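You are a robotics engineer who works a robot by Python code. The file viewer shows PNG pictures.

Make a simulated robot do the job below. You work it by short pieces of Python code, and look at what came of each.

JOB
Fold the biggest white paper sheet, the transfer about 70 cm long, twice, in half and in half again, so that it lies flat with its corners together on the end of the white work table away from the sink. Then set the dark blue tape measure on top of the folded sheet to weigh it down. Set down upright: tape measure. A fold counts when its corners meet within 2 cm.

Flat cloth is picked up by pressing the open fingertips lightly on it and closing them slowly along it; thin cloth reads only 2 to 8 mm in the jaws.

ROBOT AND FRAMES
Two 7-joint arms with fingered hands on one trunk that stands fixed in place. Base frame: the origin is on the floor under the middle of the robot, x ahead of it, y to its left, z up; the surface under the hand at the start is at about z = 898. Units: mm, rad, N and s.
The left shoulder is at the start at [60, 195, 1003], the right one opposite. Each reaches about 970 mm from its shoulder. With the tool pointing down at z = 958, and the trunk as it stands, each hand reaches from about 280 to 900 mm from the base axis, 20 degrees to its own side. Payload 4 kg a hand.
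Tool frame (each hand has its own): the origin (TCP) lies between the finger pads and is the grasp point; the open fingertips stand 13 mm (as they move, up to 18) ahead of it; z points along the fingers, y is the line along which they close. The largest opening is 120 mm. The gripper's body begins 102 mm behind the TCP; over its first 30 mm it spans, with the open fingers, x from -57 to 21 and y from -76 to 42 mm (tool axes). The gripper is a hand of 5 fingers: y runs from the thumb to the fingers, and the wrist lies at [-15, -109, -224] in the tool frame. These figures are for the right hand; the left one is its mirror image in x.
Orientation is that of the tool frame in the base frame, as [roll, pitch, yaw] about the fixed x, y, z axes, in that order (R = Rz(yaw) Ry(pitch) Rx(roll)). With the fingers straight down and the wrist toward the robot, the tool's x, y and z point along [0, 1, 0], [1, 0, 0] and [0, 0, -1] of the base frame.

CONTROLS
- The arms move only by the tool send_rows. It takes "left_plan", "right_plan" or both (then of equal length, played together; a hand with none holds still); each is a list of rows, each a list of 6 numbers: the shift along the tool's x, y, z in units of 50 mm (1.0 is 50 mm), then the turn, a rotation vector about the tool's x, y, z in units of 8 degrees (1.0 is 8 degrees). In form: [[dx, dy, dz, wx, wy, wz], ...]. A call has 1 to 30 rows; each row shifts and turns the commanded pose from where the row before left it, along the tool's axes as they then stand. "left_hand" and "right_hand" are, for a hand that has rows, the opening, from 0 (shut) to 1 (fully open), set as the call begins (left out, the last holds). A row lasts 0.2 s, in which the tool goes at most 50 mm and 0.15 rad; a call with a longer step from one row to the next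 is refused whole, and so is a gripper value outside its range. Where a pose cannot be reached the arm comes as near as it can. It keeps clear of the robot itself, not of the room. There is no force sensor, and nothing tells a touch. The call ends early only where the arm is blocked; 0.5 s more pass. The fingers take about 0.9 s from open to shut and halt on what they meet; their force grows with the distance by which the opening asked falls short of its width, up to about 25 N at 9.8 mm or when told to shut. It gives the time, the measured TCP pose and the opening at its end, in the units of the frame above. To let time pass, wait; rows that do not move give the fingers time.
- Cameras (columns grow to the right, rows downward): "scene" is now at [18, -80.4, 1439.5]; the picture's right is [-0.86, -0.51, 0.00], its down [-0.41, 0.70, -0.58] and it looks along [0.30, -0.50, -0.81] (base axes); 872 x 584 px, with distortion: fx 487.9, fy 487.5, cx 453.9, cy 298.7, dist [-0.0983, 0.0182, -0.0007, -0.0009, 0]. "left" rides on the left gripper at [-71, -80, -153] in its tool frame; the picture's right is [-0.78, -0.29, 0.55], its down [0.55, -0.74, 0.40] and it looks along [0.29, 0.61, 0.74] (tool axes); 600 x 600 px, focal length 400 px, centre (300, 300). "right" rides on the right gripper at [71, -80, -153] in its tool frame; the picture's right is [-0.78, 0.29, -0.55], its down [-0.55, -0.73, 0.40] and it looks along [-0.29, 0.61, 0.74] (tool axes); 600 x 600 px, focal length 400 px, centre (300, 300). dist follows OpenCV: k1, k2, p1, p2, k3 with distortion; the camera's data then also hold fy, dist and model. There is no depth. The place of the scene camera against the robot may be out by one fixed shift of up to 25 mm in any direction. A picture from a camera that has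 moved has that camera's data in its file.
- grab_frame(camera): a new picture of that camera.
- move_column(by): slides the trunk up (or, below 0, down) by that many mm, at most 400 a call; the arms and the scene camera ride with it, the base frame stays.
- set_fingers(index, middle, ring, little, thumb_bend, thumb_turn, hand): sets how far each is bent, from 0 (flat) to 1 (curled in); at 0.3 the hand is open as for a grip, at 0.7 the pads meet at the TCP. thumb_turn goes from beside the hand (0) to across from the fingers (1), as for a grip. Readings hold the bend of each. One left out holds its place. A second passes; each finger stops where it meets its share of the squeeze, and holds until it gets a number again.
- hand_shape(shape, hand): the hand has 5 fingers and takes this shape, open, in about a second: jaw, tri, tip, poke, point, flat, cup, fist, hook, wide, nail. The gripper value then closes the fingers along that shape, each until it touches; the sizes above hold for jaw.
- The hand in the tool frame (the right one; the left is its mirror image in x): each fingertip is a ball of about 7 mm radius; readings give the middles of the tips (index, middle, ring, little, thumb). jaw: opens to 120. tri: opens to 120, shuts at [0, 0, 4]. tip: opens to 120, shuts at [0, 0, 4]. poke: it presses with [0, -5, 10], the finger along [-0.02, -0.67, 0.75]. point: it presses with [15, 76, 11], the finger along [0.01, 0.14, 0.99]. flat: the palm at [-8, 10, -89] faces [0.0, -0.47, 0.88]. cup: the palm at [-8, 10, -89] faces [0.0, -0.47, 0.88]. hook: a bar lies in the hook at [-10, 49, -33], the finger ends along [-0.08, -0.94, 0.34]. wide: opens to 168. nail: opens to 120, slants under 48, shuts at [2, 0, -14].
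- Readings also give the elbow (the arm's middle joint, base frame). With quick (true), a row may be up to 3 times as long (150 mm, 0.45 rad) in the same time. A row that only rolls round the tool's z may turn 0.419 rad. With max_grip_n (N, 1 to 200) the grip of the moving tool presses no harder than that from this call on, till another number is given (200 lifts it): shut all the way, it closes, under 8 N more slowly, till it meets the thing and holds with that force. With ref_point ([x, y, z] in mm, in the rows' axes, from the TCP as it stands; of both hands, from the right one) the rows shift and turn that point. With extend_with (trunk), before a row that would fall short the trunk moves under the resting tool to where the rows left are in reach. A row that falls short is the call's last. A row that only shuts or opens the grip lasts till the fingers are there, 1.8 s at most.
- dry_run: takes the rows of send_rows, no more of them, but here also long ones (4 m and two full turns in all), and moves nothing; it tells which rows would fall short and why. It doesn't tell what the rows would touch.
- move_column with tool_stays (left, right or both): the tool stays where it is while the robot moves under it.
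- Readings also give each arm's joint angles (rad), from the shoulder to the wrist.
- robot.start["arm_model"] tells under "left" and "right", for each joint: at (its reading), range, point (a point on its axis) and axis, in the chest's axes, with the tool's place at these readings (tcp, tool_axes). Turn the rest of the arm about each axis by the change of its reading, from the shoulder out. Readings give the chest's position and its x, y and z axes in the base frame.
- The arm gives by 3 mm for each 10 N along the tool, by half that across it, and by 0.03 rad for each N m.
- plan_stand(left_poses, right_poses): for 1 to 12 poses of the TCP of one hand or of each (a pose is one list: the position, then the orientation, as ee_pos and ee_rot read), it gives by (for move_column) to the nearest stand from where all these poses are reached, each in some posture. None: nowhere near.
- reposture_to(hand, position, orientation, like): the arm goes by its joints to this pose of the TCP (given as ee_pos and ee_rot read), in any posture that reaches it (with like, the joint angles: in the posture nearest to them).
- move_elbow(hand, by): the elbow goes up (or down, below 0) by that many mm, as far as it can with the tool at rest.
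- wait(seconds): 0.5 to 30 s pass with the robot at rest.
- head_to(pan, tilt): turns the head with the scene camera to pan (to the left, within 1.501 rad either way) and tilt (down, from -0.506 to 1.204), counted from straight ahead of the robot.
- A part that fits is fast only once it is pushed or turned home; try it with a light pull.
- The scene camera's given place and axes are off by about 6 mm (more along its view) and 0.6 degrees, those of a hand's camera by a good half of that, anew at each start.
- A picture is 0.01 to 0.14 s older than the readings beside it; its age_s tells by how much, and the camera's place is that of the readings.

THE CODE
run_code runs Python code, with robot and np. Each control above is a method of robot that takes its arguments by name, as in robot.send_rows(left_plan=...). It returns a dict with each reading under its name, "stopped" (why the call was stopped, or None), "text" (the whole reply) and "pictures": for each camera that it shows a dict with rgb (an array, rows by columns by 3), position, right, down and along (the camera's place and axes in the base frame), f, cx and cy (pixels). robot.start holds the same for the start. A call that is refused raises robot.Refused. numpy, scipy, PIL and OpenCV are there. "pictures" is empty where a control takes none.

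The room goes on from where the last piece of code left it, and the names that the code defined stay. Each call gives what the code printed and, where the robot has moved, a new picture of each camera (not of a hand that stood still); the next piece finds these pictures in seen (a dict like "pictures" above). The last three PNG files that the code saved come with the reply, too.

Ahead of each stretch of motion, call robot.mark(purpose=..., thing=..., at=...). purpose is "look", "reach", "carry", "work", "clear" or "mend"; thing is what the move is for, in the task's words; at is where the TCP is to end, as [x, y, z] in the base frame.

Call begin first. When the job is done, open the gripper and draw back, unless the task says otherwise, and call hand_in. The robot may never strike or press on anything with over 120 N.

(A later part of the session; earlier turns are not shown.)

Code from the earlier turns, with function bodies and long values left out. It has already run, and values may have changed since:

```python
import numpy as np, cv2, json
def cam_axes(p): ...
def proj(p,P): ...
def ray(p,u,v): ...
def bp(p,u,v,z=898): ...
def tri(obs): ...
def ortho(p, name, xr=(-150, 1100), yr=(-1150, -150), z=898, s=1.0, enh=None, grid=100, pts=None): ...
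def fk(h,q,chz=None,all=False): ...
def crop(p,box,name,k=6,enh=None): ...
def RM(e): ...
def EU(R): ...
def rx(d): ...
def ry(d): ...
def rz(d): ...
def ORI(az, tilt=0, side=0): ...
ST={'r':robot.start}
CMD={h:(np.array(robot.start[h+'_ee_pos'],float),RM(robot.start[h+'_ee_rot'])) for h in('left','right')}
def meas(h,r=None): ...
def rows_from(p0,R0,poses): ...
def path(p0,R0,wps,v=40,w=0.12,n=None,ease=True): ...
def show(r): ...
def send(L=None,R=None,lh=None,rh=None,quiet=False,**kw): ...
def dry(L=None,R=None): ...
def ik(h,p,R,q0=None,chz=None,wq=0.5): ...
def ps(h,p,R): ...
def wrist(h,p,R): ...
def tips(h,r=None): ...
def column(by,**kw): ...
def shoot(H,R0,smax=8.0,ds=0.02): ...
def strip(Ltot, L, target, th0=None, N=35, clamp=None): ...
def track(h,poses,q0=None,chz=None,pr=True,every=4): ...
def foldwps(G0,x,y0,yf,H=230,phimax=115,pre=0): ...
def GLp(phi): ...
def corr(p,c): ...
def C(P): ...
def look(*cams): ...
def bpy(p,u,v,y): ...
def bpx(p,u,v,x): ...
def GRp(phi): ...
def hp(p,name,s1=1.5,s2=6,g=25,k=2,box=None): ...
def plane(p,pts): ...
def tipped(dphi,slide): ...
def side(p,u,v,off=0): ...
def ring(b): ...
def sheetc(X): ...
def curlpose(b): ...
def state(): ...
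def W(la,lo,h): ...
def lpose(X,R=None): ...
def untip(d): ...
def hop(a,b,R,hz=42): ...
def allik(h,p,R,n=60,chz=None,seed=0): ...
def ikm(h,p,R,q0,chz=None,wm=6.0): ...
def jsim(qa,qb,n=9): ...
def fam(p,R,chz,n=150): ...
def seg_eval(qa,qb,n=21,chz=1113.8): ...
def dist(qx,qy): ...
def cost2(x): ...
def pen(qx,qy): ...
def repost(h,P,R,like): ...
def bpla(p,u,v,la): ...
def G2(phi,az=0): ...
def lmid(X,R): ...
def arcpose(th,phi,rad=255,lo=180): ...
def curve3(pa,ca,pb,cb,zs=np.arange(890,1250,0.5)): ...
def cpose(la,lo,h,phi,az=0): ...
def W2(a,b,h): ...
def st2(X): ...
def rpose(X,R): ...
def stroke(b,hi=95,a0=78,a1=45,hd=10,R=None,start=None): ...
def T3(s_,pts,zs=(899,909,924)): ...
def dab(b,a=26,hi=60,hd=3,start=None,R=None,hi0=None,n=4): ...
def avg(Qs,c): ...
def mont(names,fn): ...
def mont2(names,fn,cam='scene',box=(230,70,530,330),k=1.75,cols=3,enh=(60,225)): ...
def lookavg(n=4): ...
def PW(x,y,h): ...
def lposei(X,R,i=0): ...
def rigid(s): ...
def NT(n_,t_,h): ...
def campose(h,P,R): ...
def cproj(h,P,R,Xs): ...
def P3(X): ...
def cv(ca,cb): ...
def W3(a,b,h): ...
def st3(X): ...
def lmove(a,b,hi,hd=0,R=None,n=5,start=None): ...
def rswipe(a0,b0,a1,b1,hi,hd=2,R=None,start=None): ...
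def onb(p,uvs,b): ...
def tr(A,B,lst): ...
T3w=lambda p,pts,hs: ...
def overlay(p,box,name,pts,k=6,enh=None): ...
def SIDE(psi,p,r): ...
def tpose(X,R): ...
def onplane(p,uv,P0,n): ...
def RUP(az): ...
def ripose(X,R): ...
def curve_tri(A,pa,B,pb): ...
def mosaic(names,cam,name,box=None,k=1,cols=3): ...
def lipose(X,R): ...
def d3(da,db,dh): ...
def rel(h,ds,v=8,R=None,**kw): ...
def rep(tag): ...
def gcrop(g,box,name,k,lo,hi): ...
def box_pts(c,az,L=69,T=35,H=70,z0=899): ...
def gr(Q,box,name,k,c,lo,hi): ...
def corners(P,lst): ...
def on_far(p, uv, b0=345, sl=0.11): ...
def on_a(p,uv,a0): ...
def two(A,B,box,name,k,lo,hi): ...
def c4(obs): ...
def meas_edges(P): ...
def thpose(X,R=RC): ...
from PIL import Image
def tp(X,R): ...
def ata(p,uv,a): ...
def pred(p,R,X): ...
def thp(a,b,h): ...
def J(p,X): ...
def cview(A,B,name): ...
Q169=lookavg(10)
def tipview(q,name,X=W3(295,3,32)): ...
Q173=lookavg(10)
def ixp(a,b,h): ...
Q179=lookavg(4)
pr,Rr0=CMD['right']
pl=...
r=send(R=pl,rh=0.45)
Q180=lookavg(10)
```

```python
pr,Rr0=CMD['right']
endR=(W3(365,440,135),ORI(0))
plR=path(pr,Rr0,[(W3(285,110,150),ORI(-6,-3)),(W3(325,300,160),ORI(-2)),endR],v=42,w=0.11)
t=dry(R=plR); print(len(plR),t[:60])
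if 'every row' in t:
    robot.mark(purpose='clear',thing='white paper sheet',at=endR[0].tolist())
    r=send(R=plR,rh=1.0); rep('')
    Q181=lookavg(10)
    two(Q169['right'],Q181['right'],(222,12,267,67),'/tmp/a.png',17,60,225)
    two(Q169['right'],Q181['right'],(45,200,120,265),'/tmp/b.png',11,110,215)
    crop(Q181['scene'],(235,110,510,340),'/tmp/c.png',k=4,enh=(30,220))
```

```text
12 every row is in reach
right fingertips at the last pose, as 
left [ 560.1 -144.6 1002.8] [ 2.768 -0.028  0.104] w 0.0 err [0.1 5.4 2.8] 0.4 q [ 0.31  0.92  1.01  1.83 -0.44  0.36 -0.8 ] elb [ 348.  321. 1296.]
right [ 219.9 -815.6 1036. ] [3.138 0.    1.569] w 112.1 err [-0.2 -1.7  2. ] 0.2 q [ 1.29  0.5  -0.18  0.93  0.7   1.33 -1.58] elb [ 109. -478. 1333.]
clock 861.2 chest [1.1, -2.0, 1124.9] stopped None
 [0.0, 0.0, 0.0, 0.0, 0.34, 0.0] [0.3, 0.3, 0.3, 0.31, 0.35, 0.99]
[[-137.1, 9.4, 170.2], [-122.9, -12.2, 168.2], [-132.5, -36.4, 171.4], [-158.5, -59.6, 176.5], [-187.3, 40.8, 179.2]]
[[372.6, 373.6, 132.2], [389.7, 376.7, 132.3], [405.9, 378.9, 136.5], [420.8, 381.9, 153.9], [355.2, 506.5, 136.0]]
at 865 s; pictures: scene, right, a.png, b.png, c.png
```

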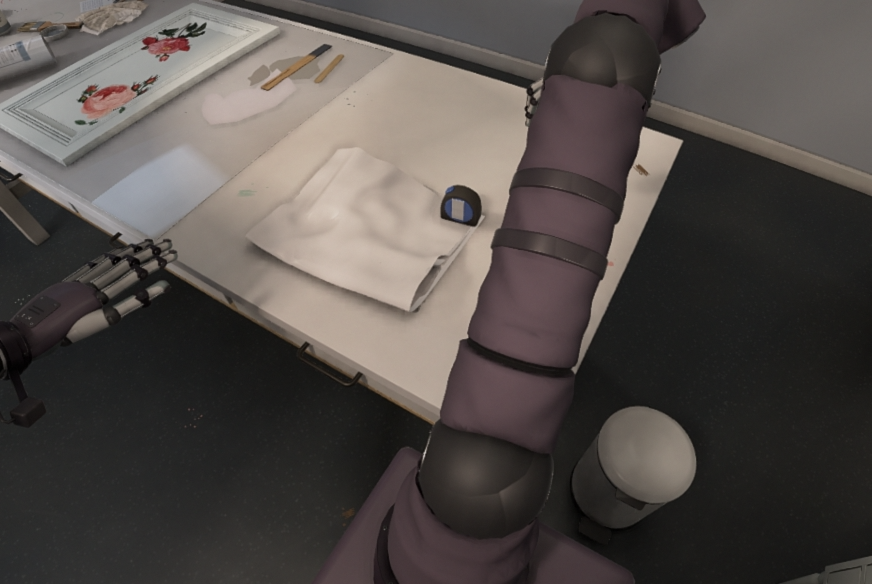

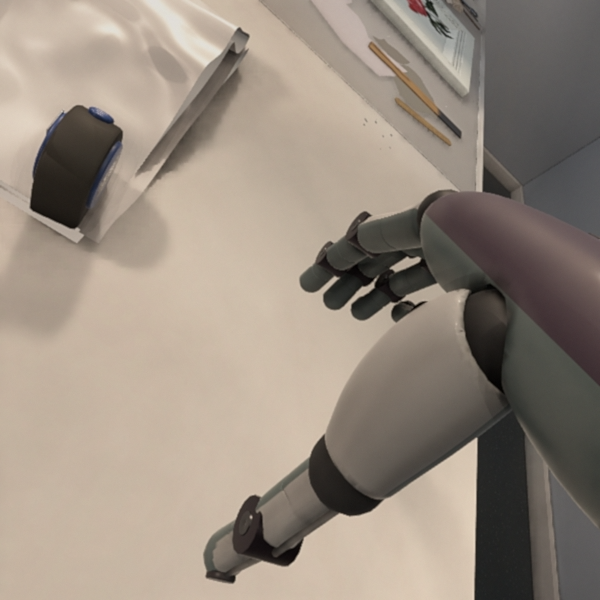

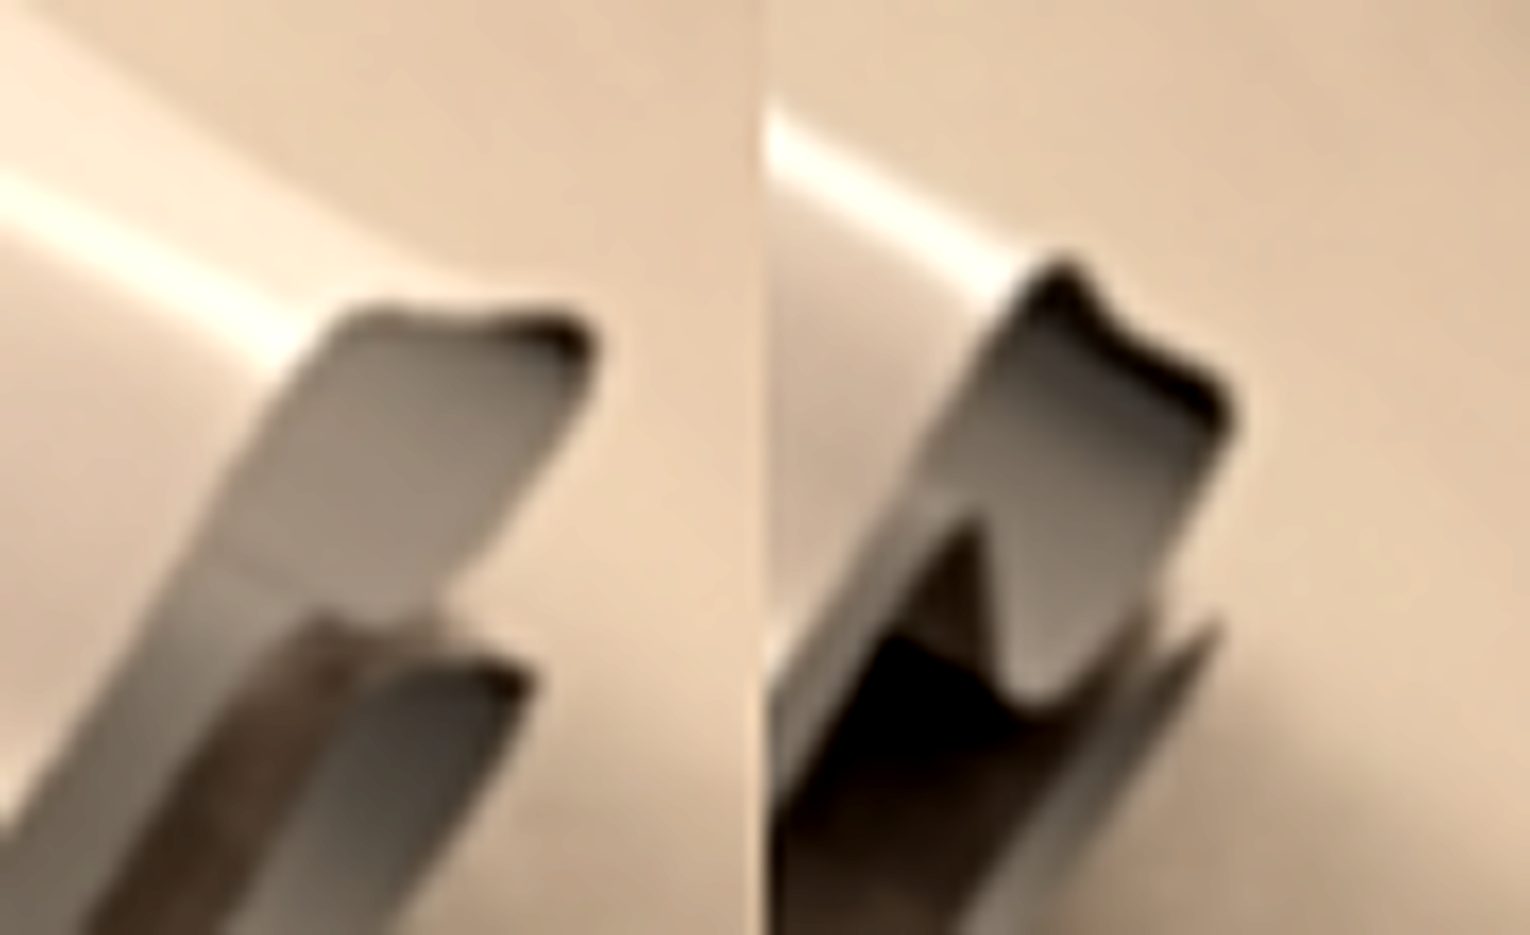

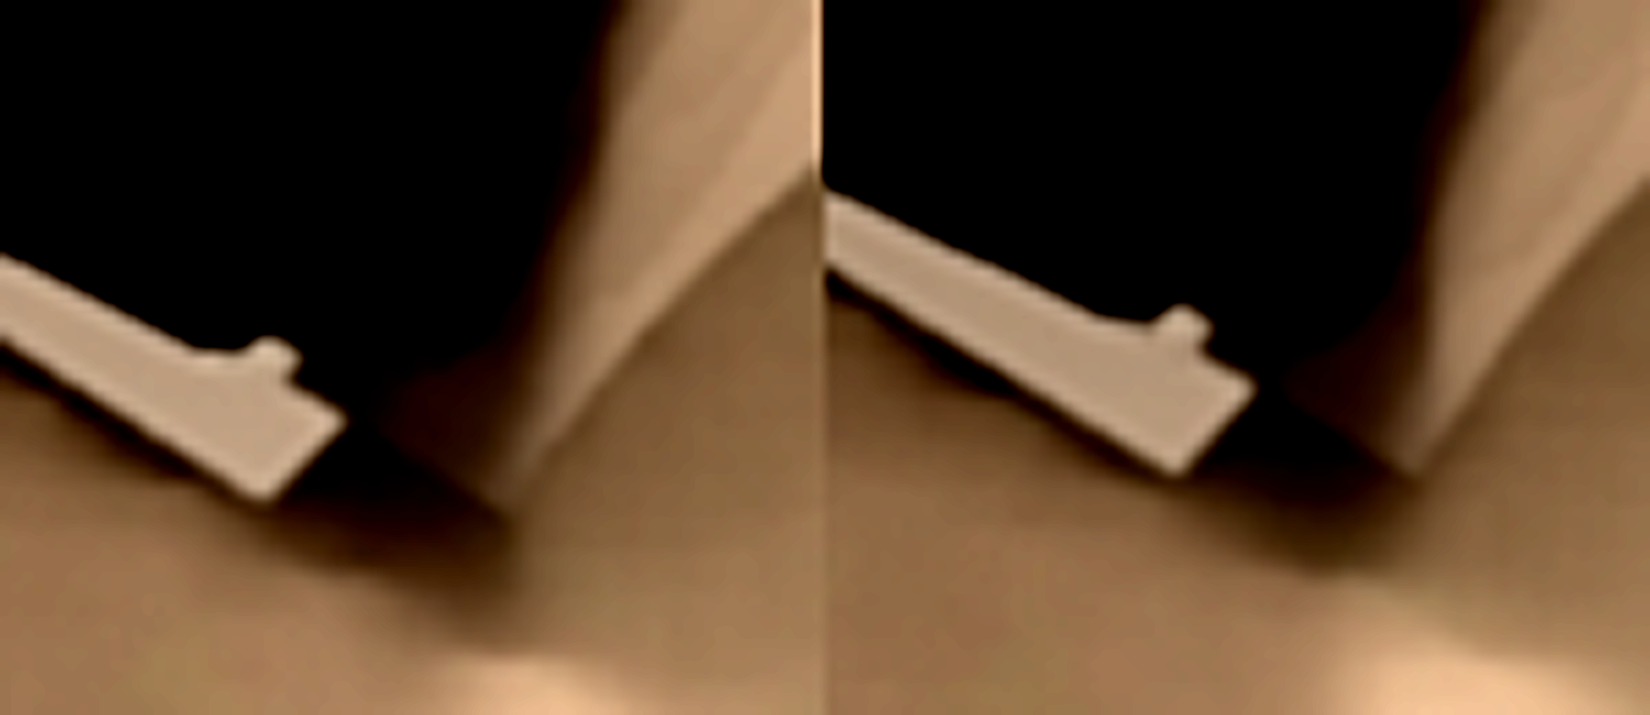

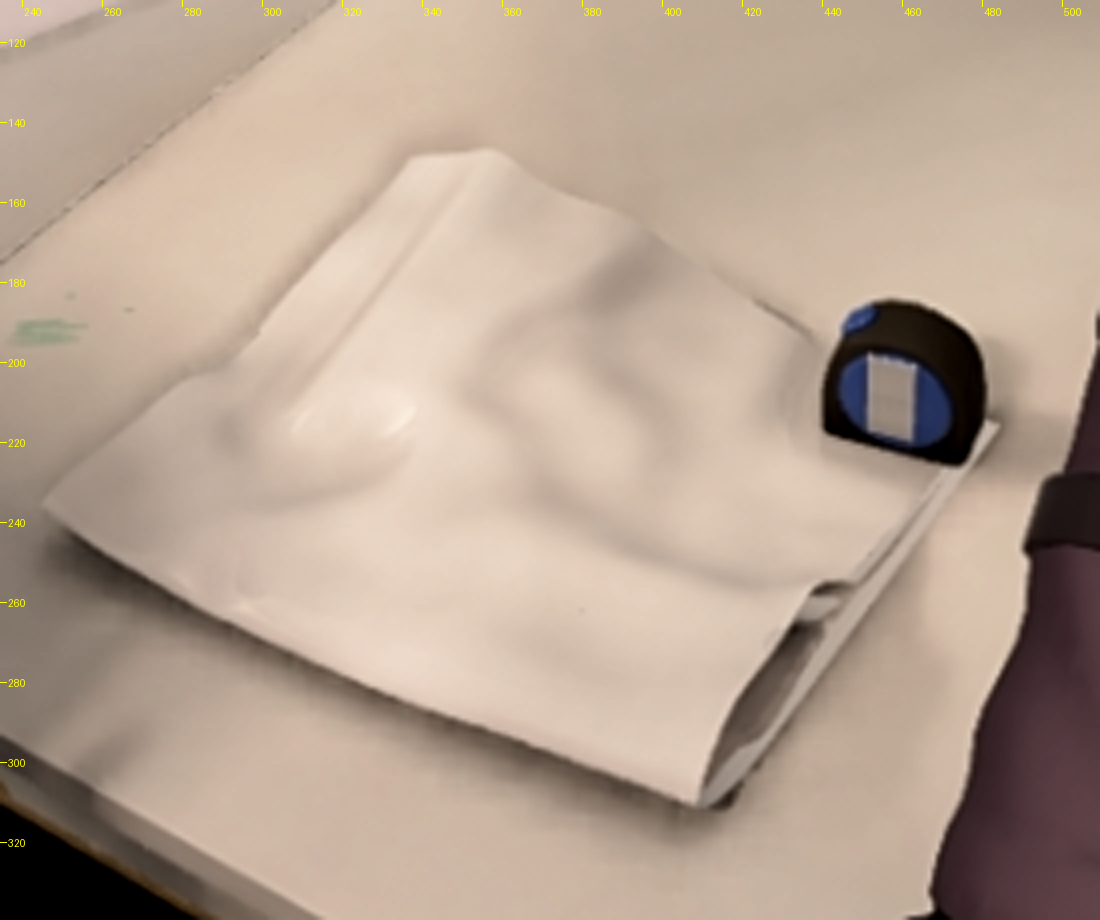

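```python
Xm=W3(290,3,28)
views=[(Q180['right'],np.array([1.2,3.2])),(Q181['right'],np.array([249.6-249.0,35.5-48.3]))]
A=np.vstack([J(p,Xm) for p,_ in views]); b=np.concatenate([d for _,d in views])
s=np.linalg.lstsq(A,b,rcond=None)[0]; print('crease tips',s.round(1),np.linalg.norm(s).round(1),(A@s-b).round(2))
Q=lookavg(16); Q182=Q; Rr=Q['right']
crop(Rr,(55,190,135,255),'/tmp/a.png',k=14,enh=(95,175))
crop(Rr,(0,165,60,225),'/tmp/b.png',k=14,enh=(130,225))
tr(Rr,Q['scene'],[('top tip',(249.6,35.5),(337,148.5)),('ridge',(239.5,26.5),(357,146.3))])
```

```text
crease tips [-5.8  5.9 16.2] 18.2 [-0.14  0.01  0.26  0.01]
top tip [288.6   5.3  37.8] [[0.0, 0.0], [0.0, -0.0]]
ridge [275.4  62.3  67. ] [[-0.1, 0.1], [-0.0, -0.1]]
at 872 s; pictures: a.png, b.png
```

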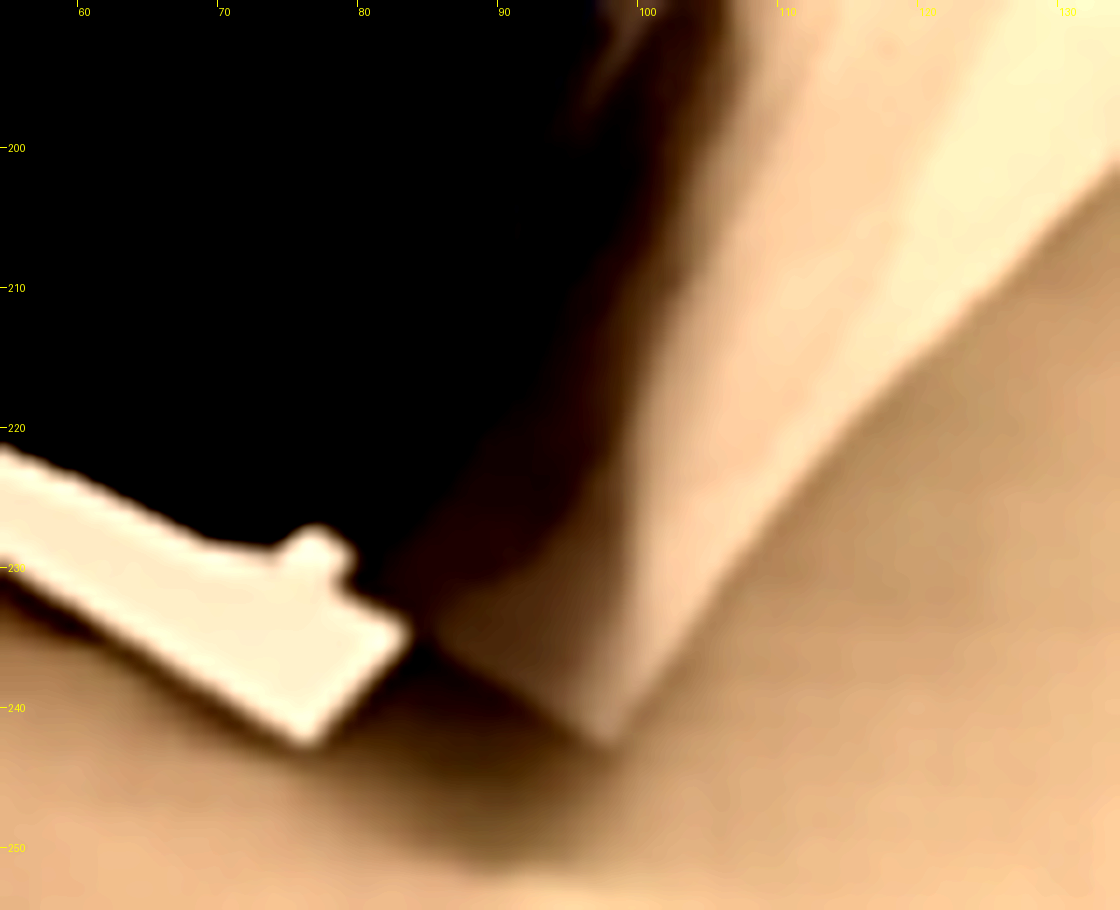

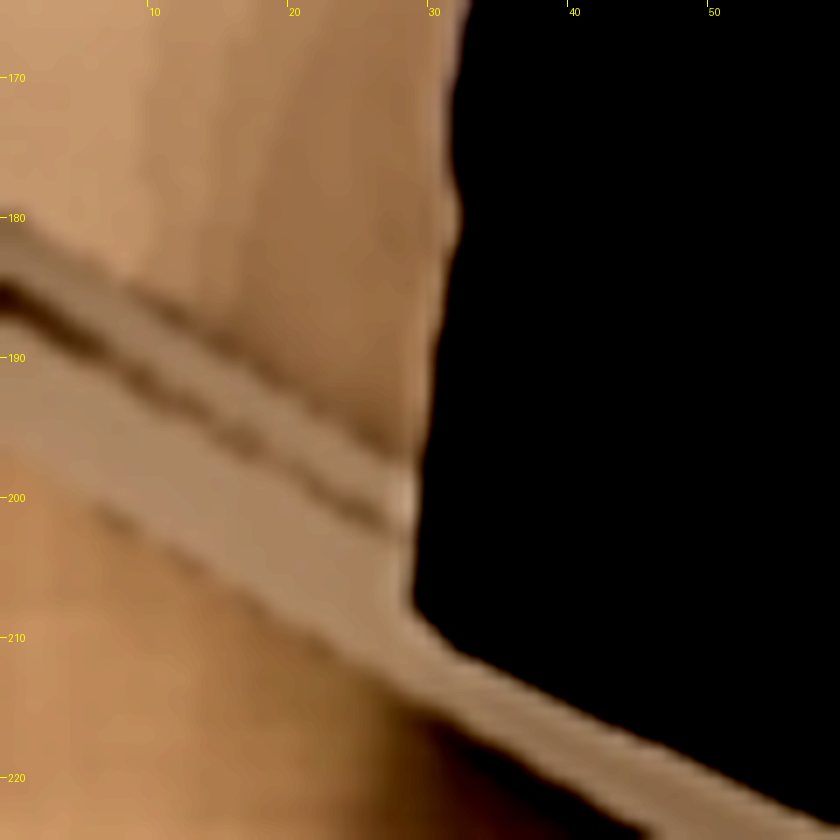

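```python
X={n:np.array(st3(bp(Rr,*uv,z=899+h))) for n,uv,h in [('B1',(76.3,243),0),('T1',(98,243.2),3),('T2',(77,231),3),('B2',(79,227.5),4)]}
ns=list(X); print({n:x.tolist() for n,x in X.items()})
print({a+'-'+b:round(float(np.linalg.norm(X[a]-X[b])),1) for i,a in enumerate(ns) for b in ns[i+1:]})
S=Q['scene']
for nm,uv,h in [('centre',(245.5,236),25),('far crease',(410,311),15),('near tip',(337,148.5),38),('corner',(484,215.5),0)]:
    print(nm,np.round(bp(S,*uv,z=899+h)))
robot.mark(purpose='clear',thing='white paper sheet',at=CMD['left'][0].tolist())
r=robot.hand_shape(shape='jaw',hand='left'); ST['r']=r
r=robot.wait(seconds=3); ST['r']=r
print(r['left_width'],r['right_width'],r['stopped'])
F=lookavg(6)
two(Q182['right'],F['right'],(0,10,270,260),'/tmp/a.png',3,30,225)
im=np.hstack([robot.start['pictures']['scene']['rgb'],F['scene']['rgb'].astype(np.uint8)]); Image.fromarray(im).save('/tmp/b.png')
```

```text
{'B1': [244.4, 334.7, 0.0], 'T1': [257.1, 328.9, 3.0], 'T2': [241.1, 326.9, 3.0], 'B2': [241.1, 324.1, 4.0]}
{'B1-T1': 14.3, 'B1-T2': 9.0, 'B1-B2': 11.8, 'T1-T2': 16.1, 'T1-B2': 16.7, 'T2-B2': 3.0}
centre [ 636. -398.  924.]
far crease [ 299. -416.  914.]
near tip [ 635. -663.  937.]
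corner [ 304. -678.  899.]
119.3 112.1 None
at 879 s; pictures: scene, left, a.png, b.png
```

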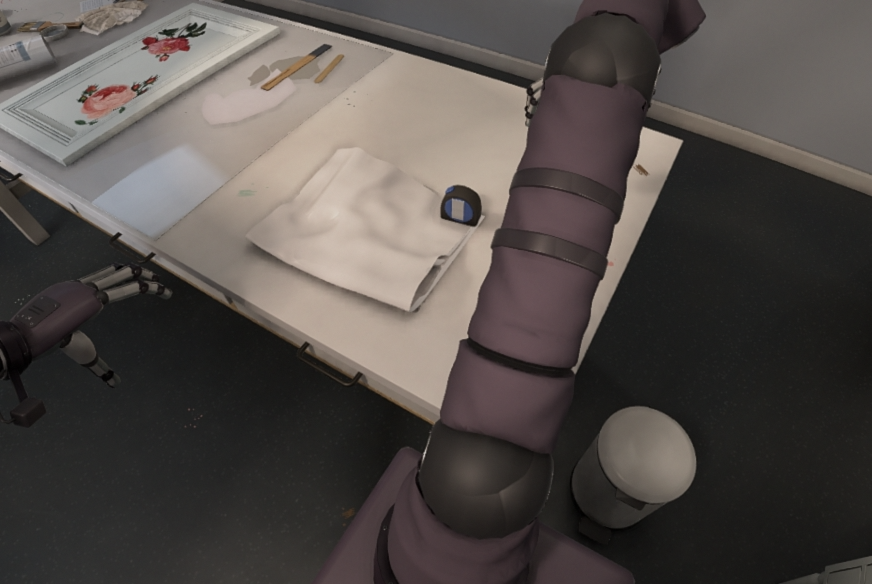

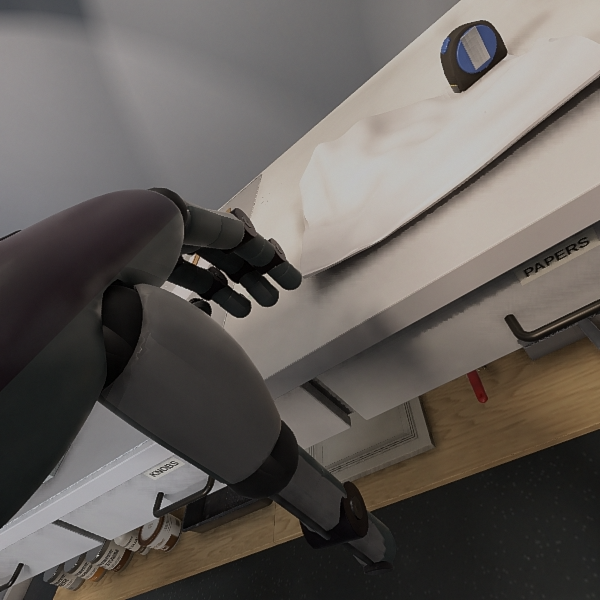

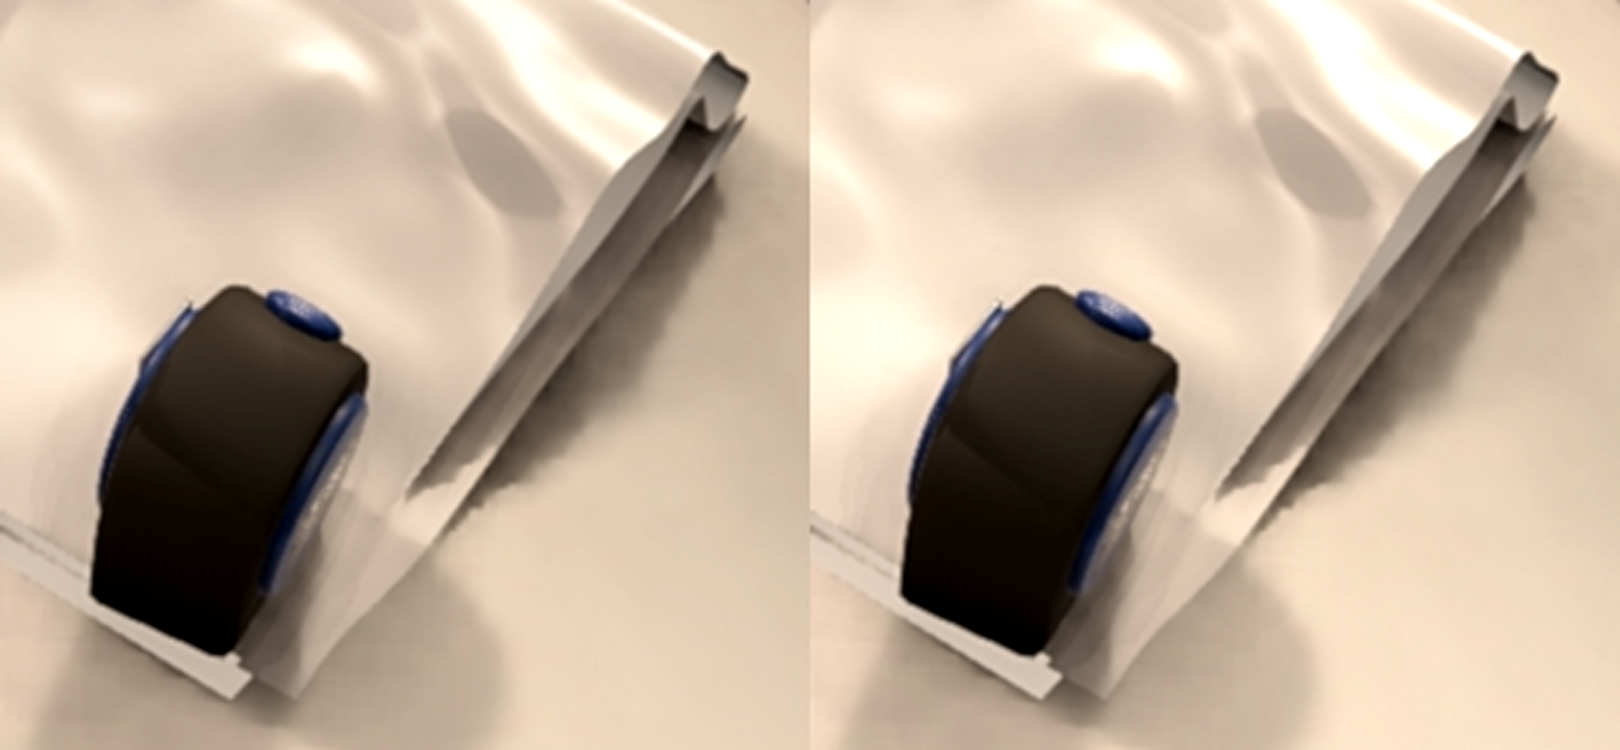

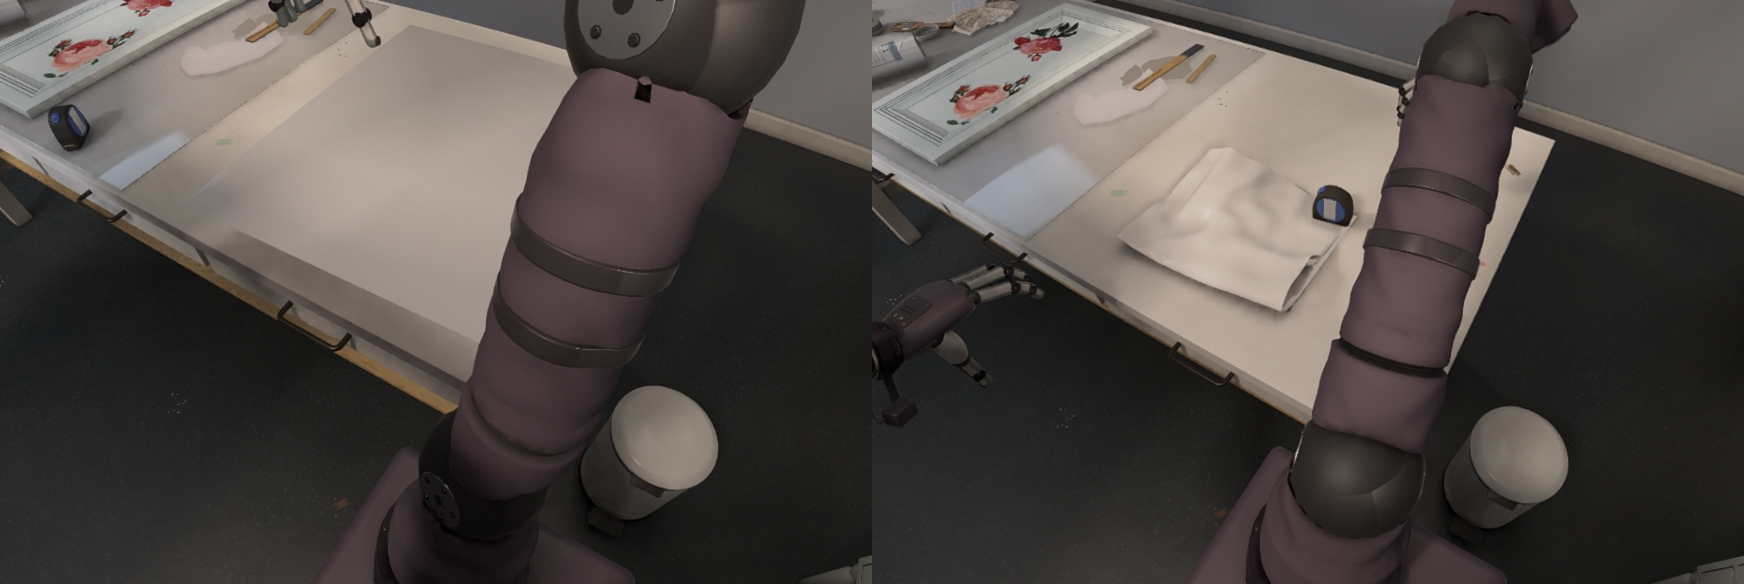

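```python
from PIL import Image
r = robot.grab_frame(camera="scene")
p = r["pictures"]["scene"]
im = Image.fromarray(p["rgb"])
im.resize((im.width*2, im.height*2), Image.LANCZOS).save("final_scene.png")
print(r["text"][:1500])
```

```text
taken
at 881 s; pictures: final_scene.png
```

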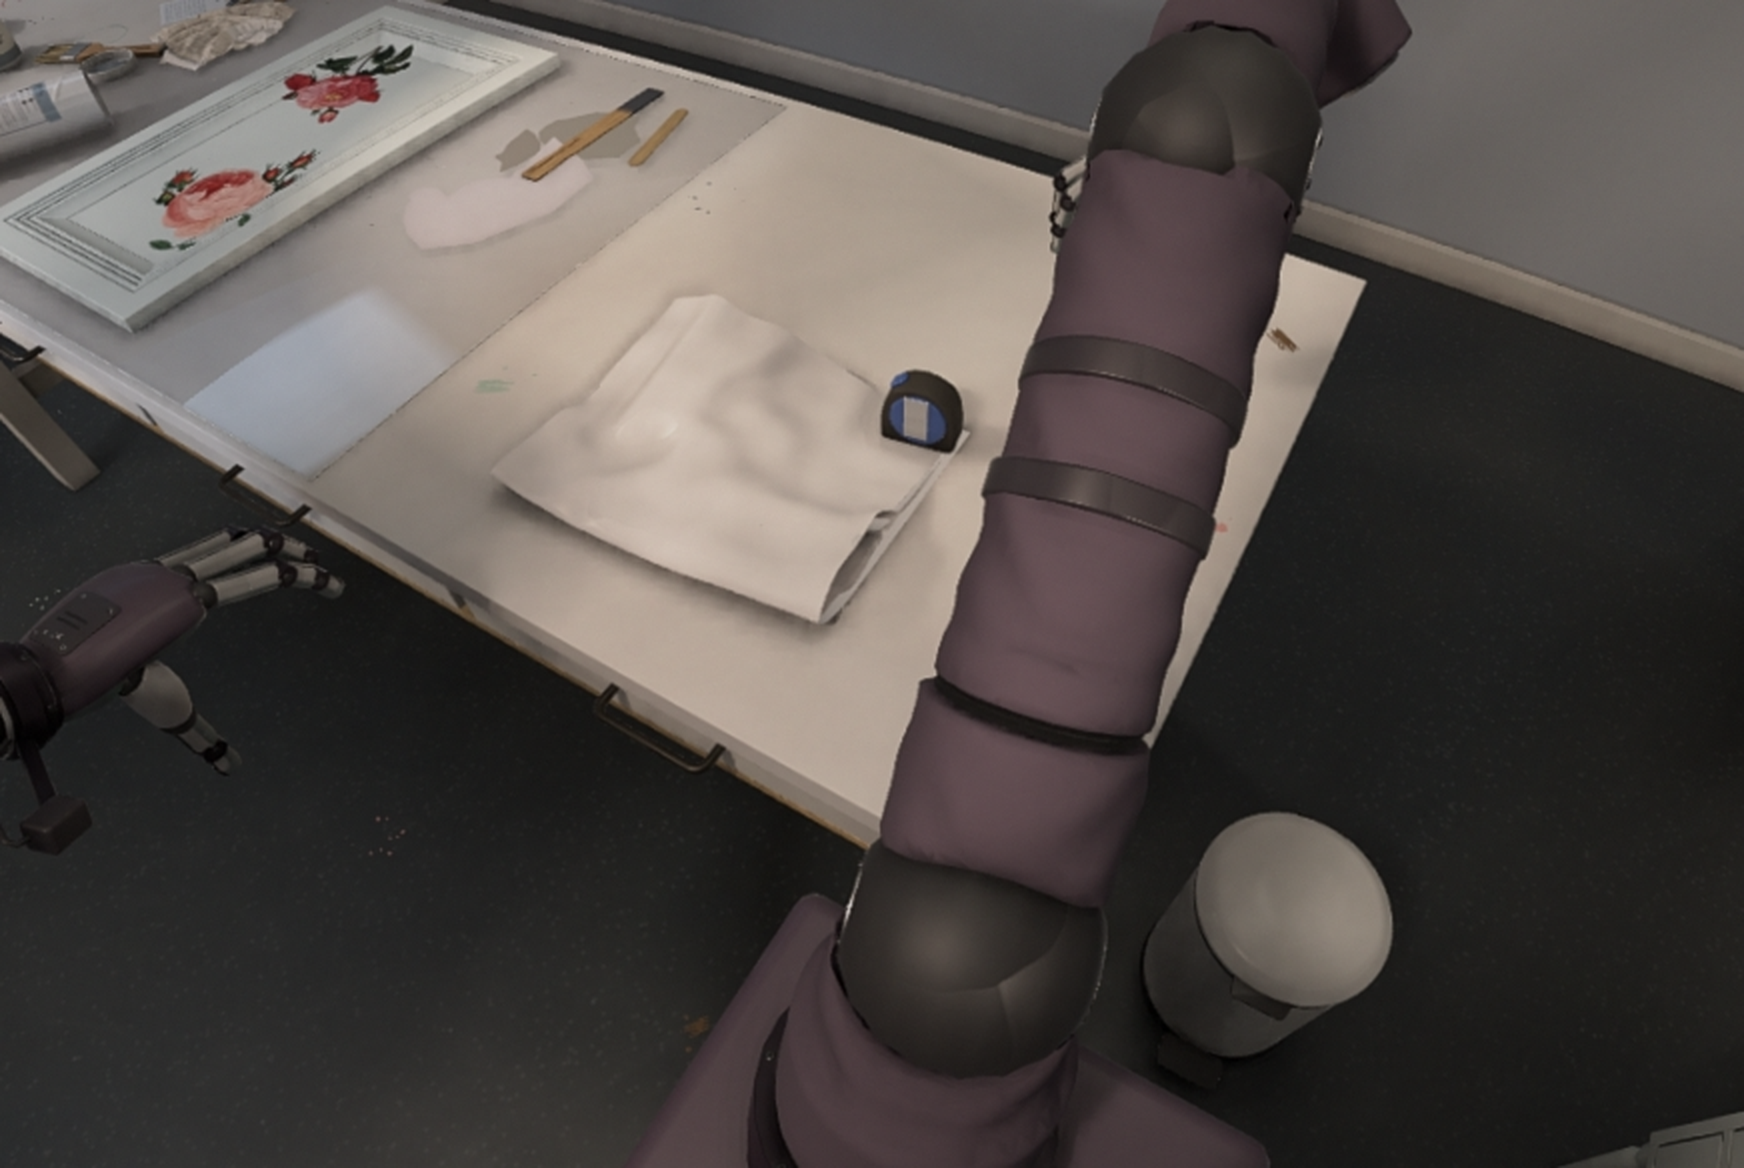

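Request:
hand_in()

```text
Handed in.
```

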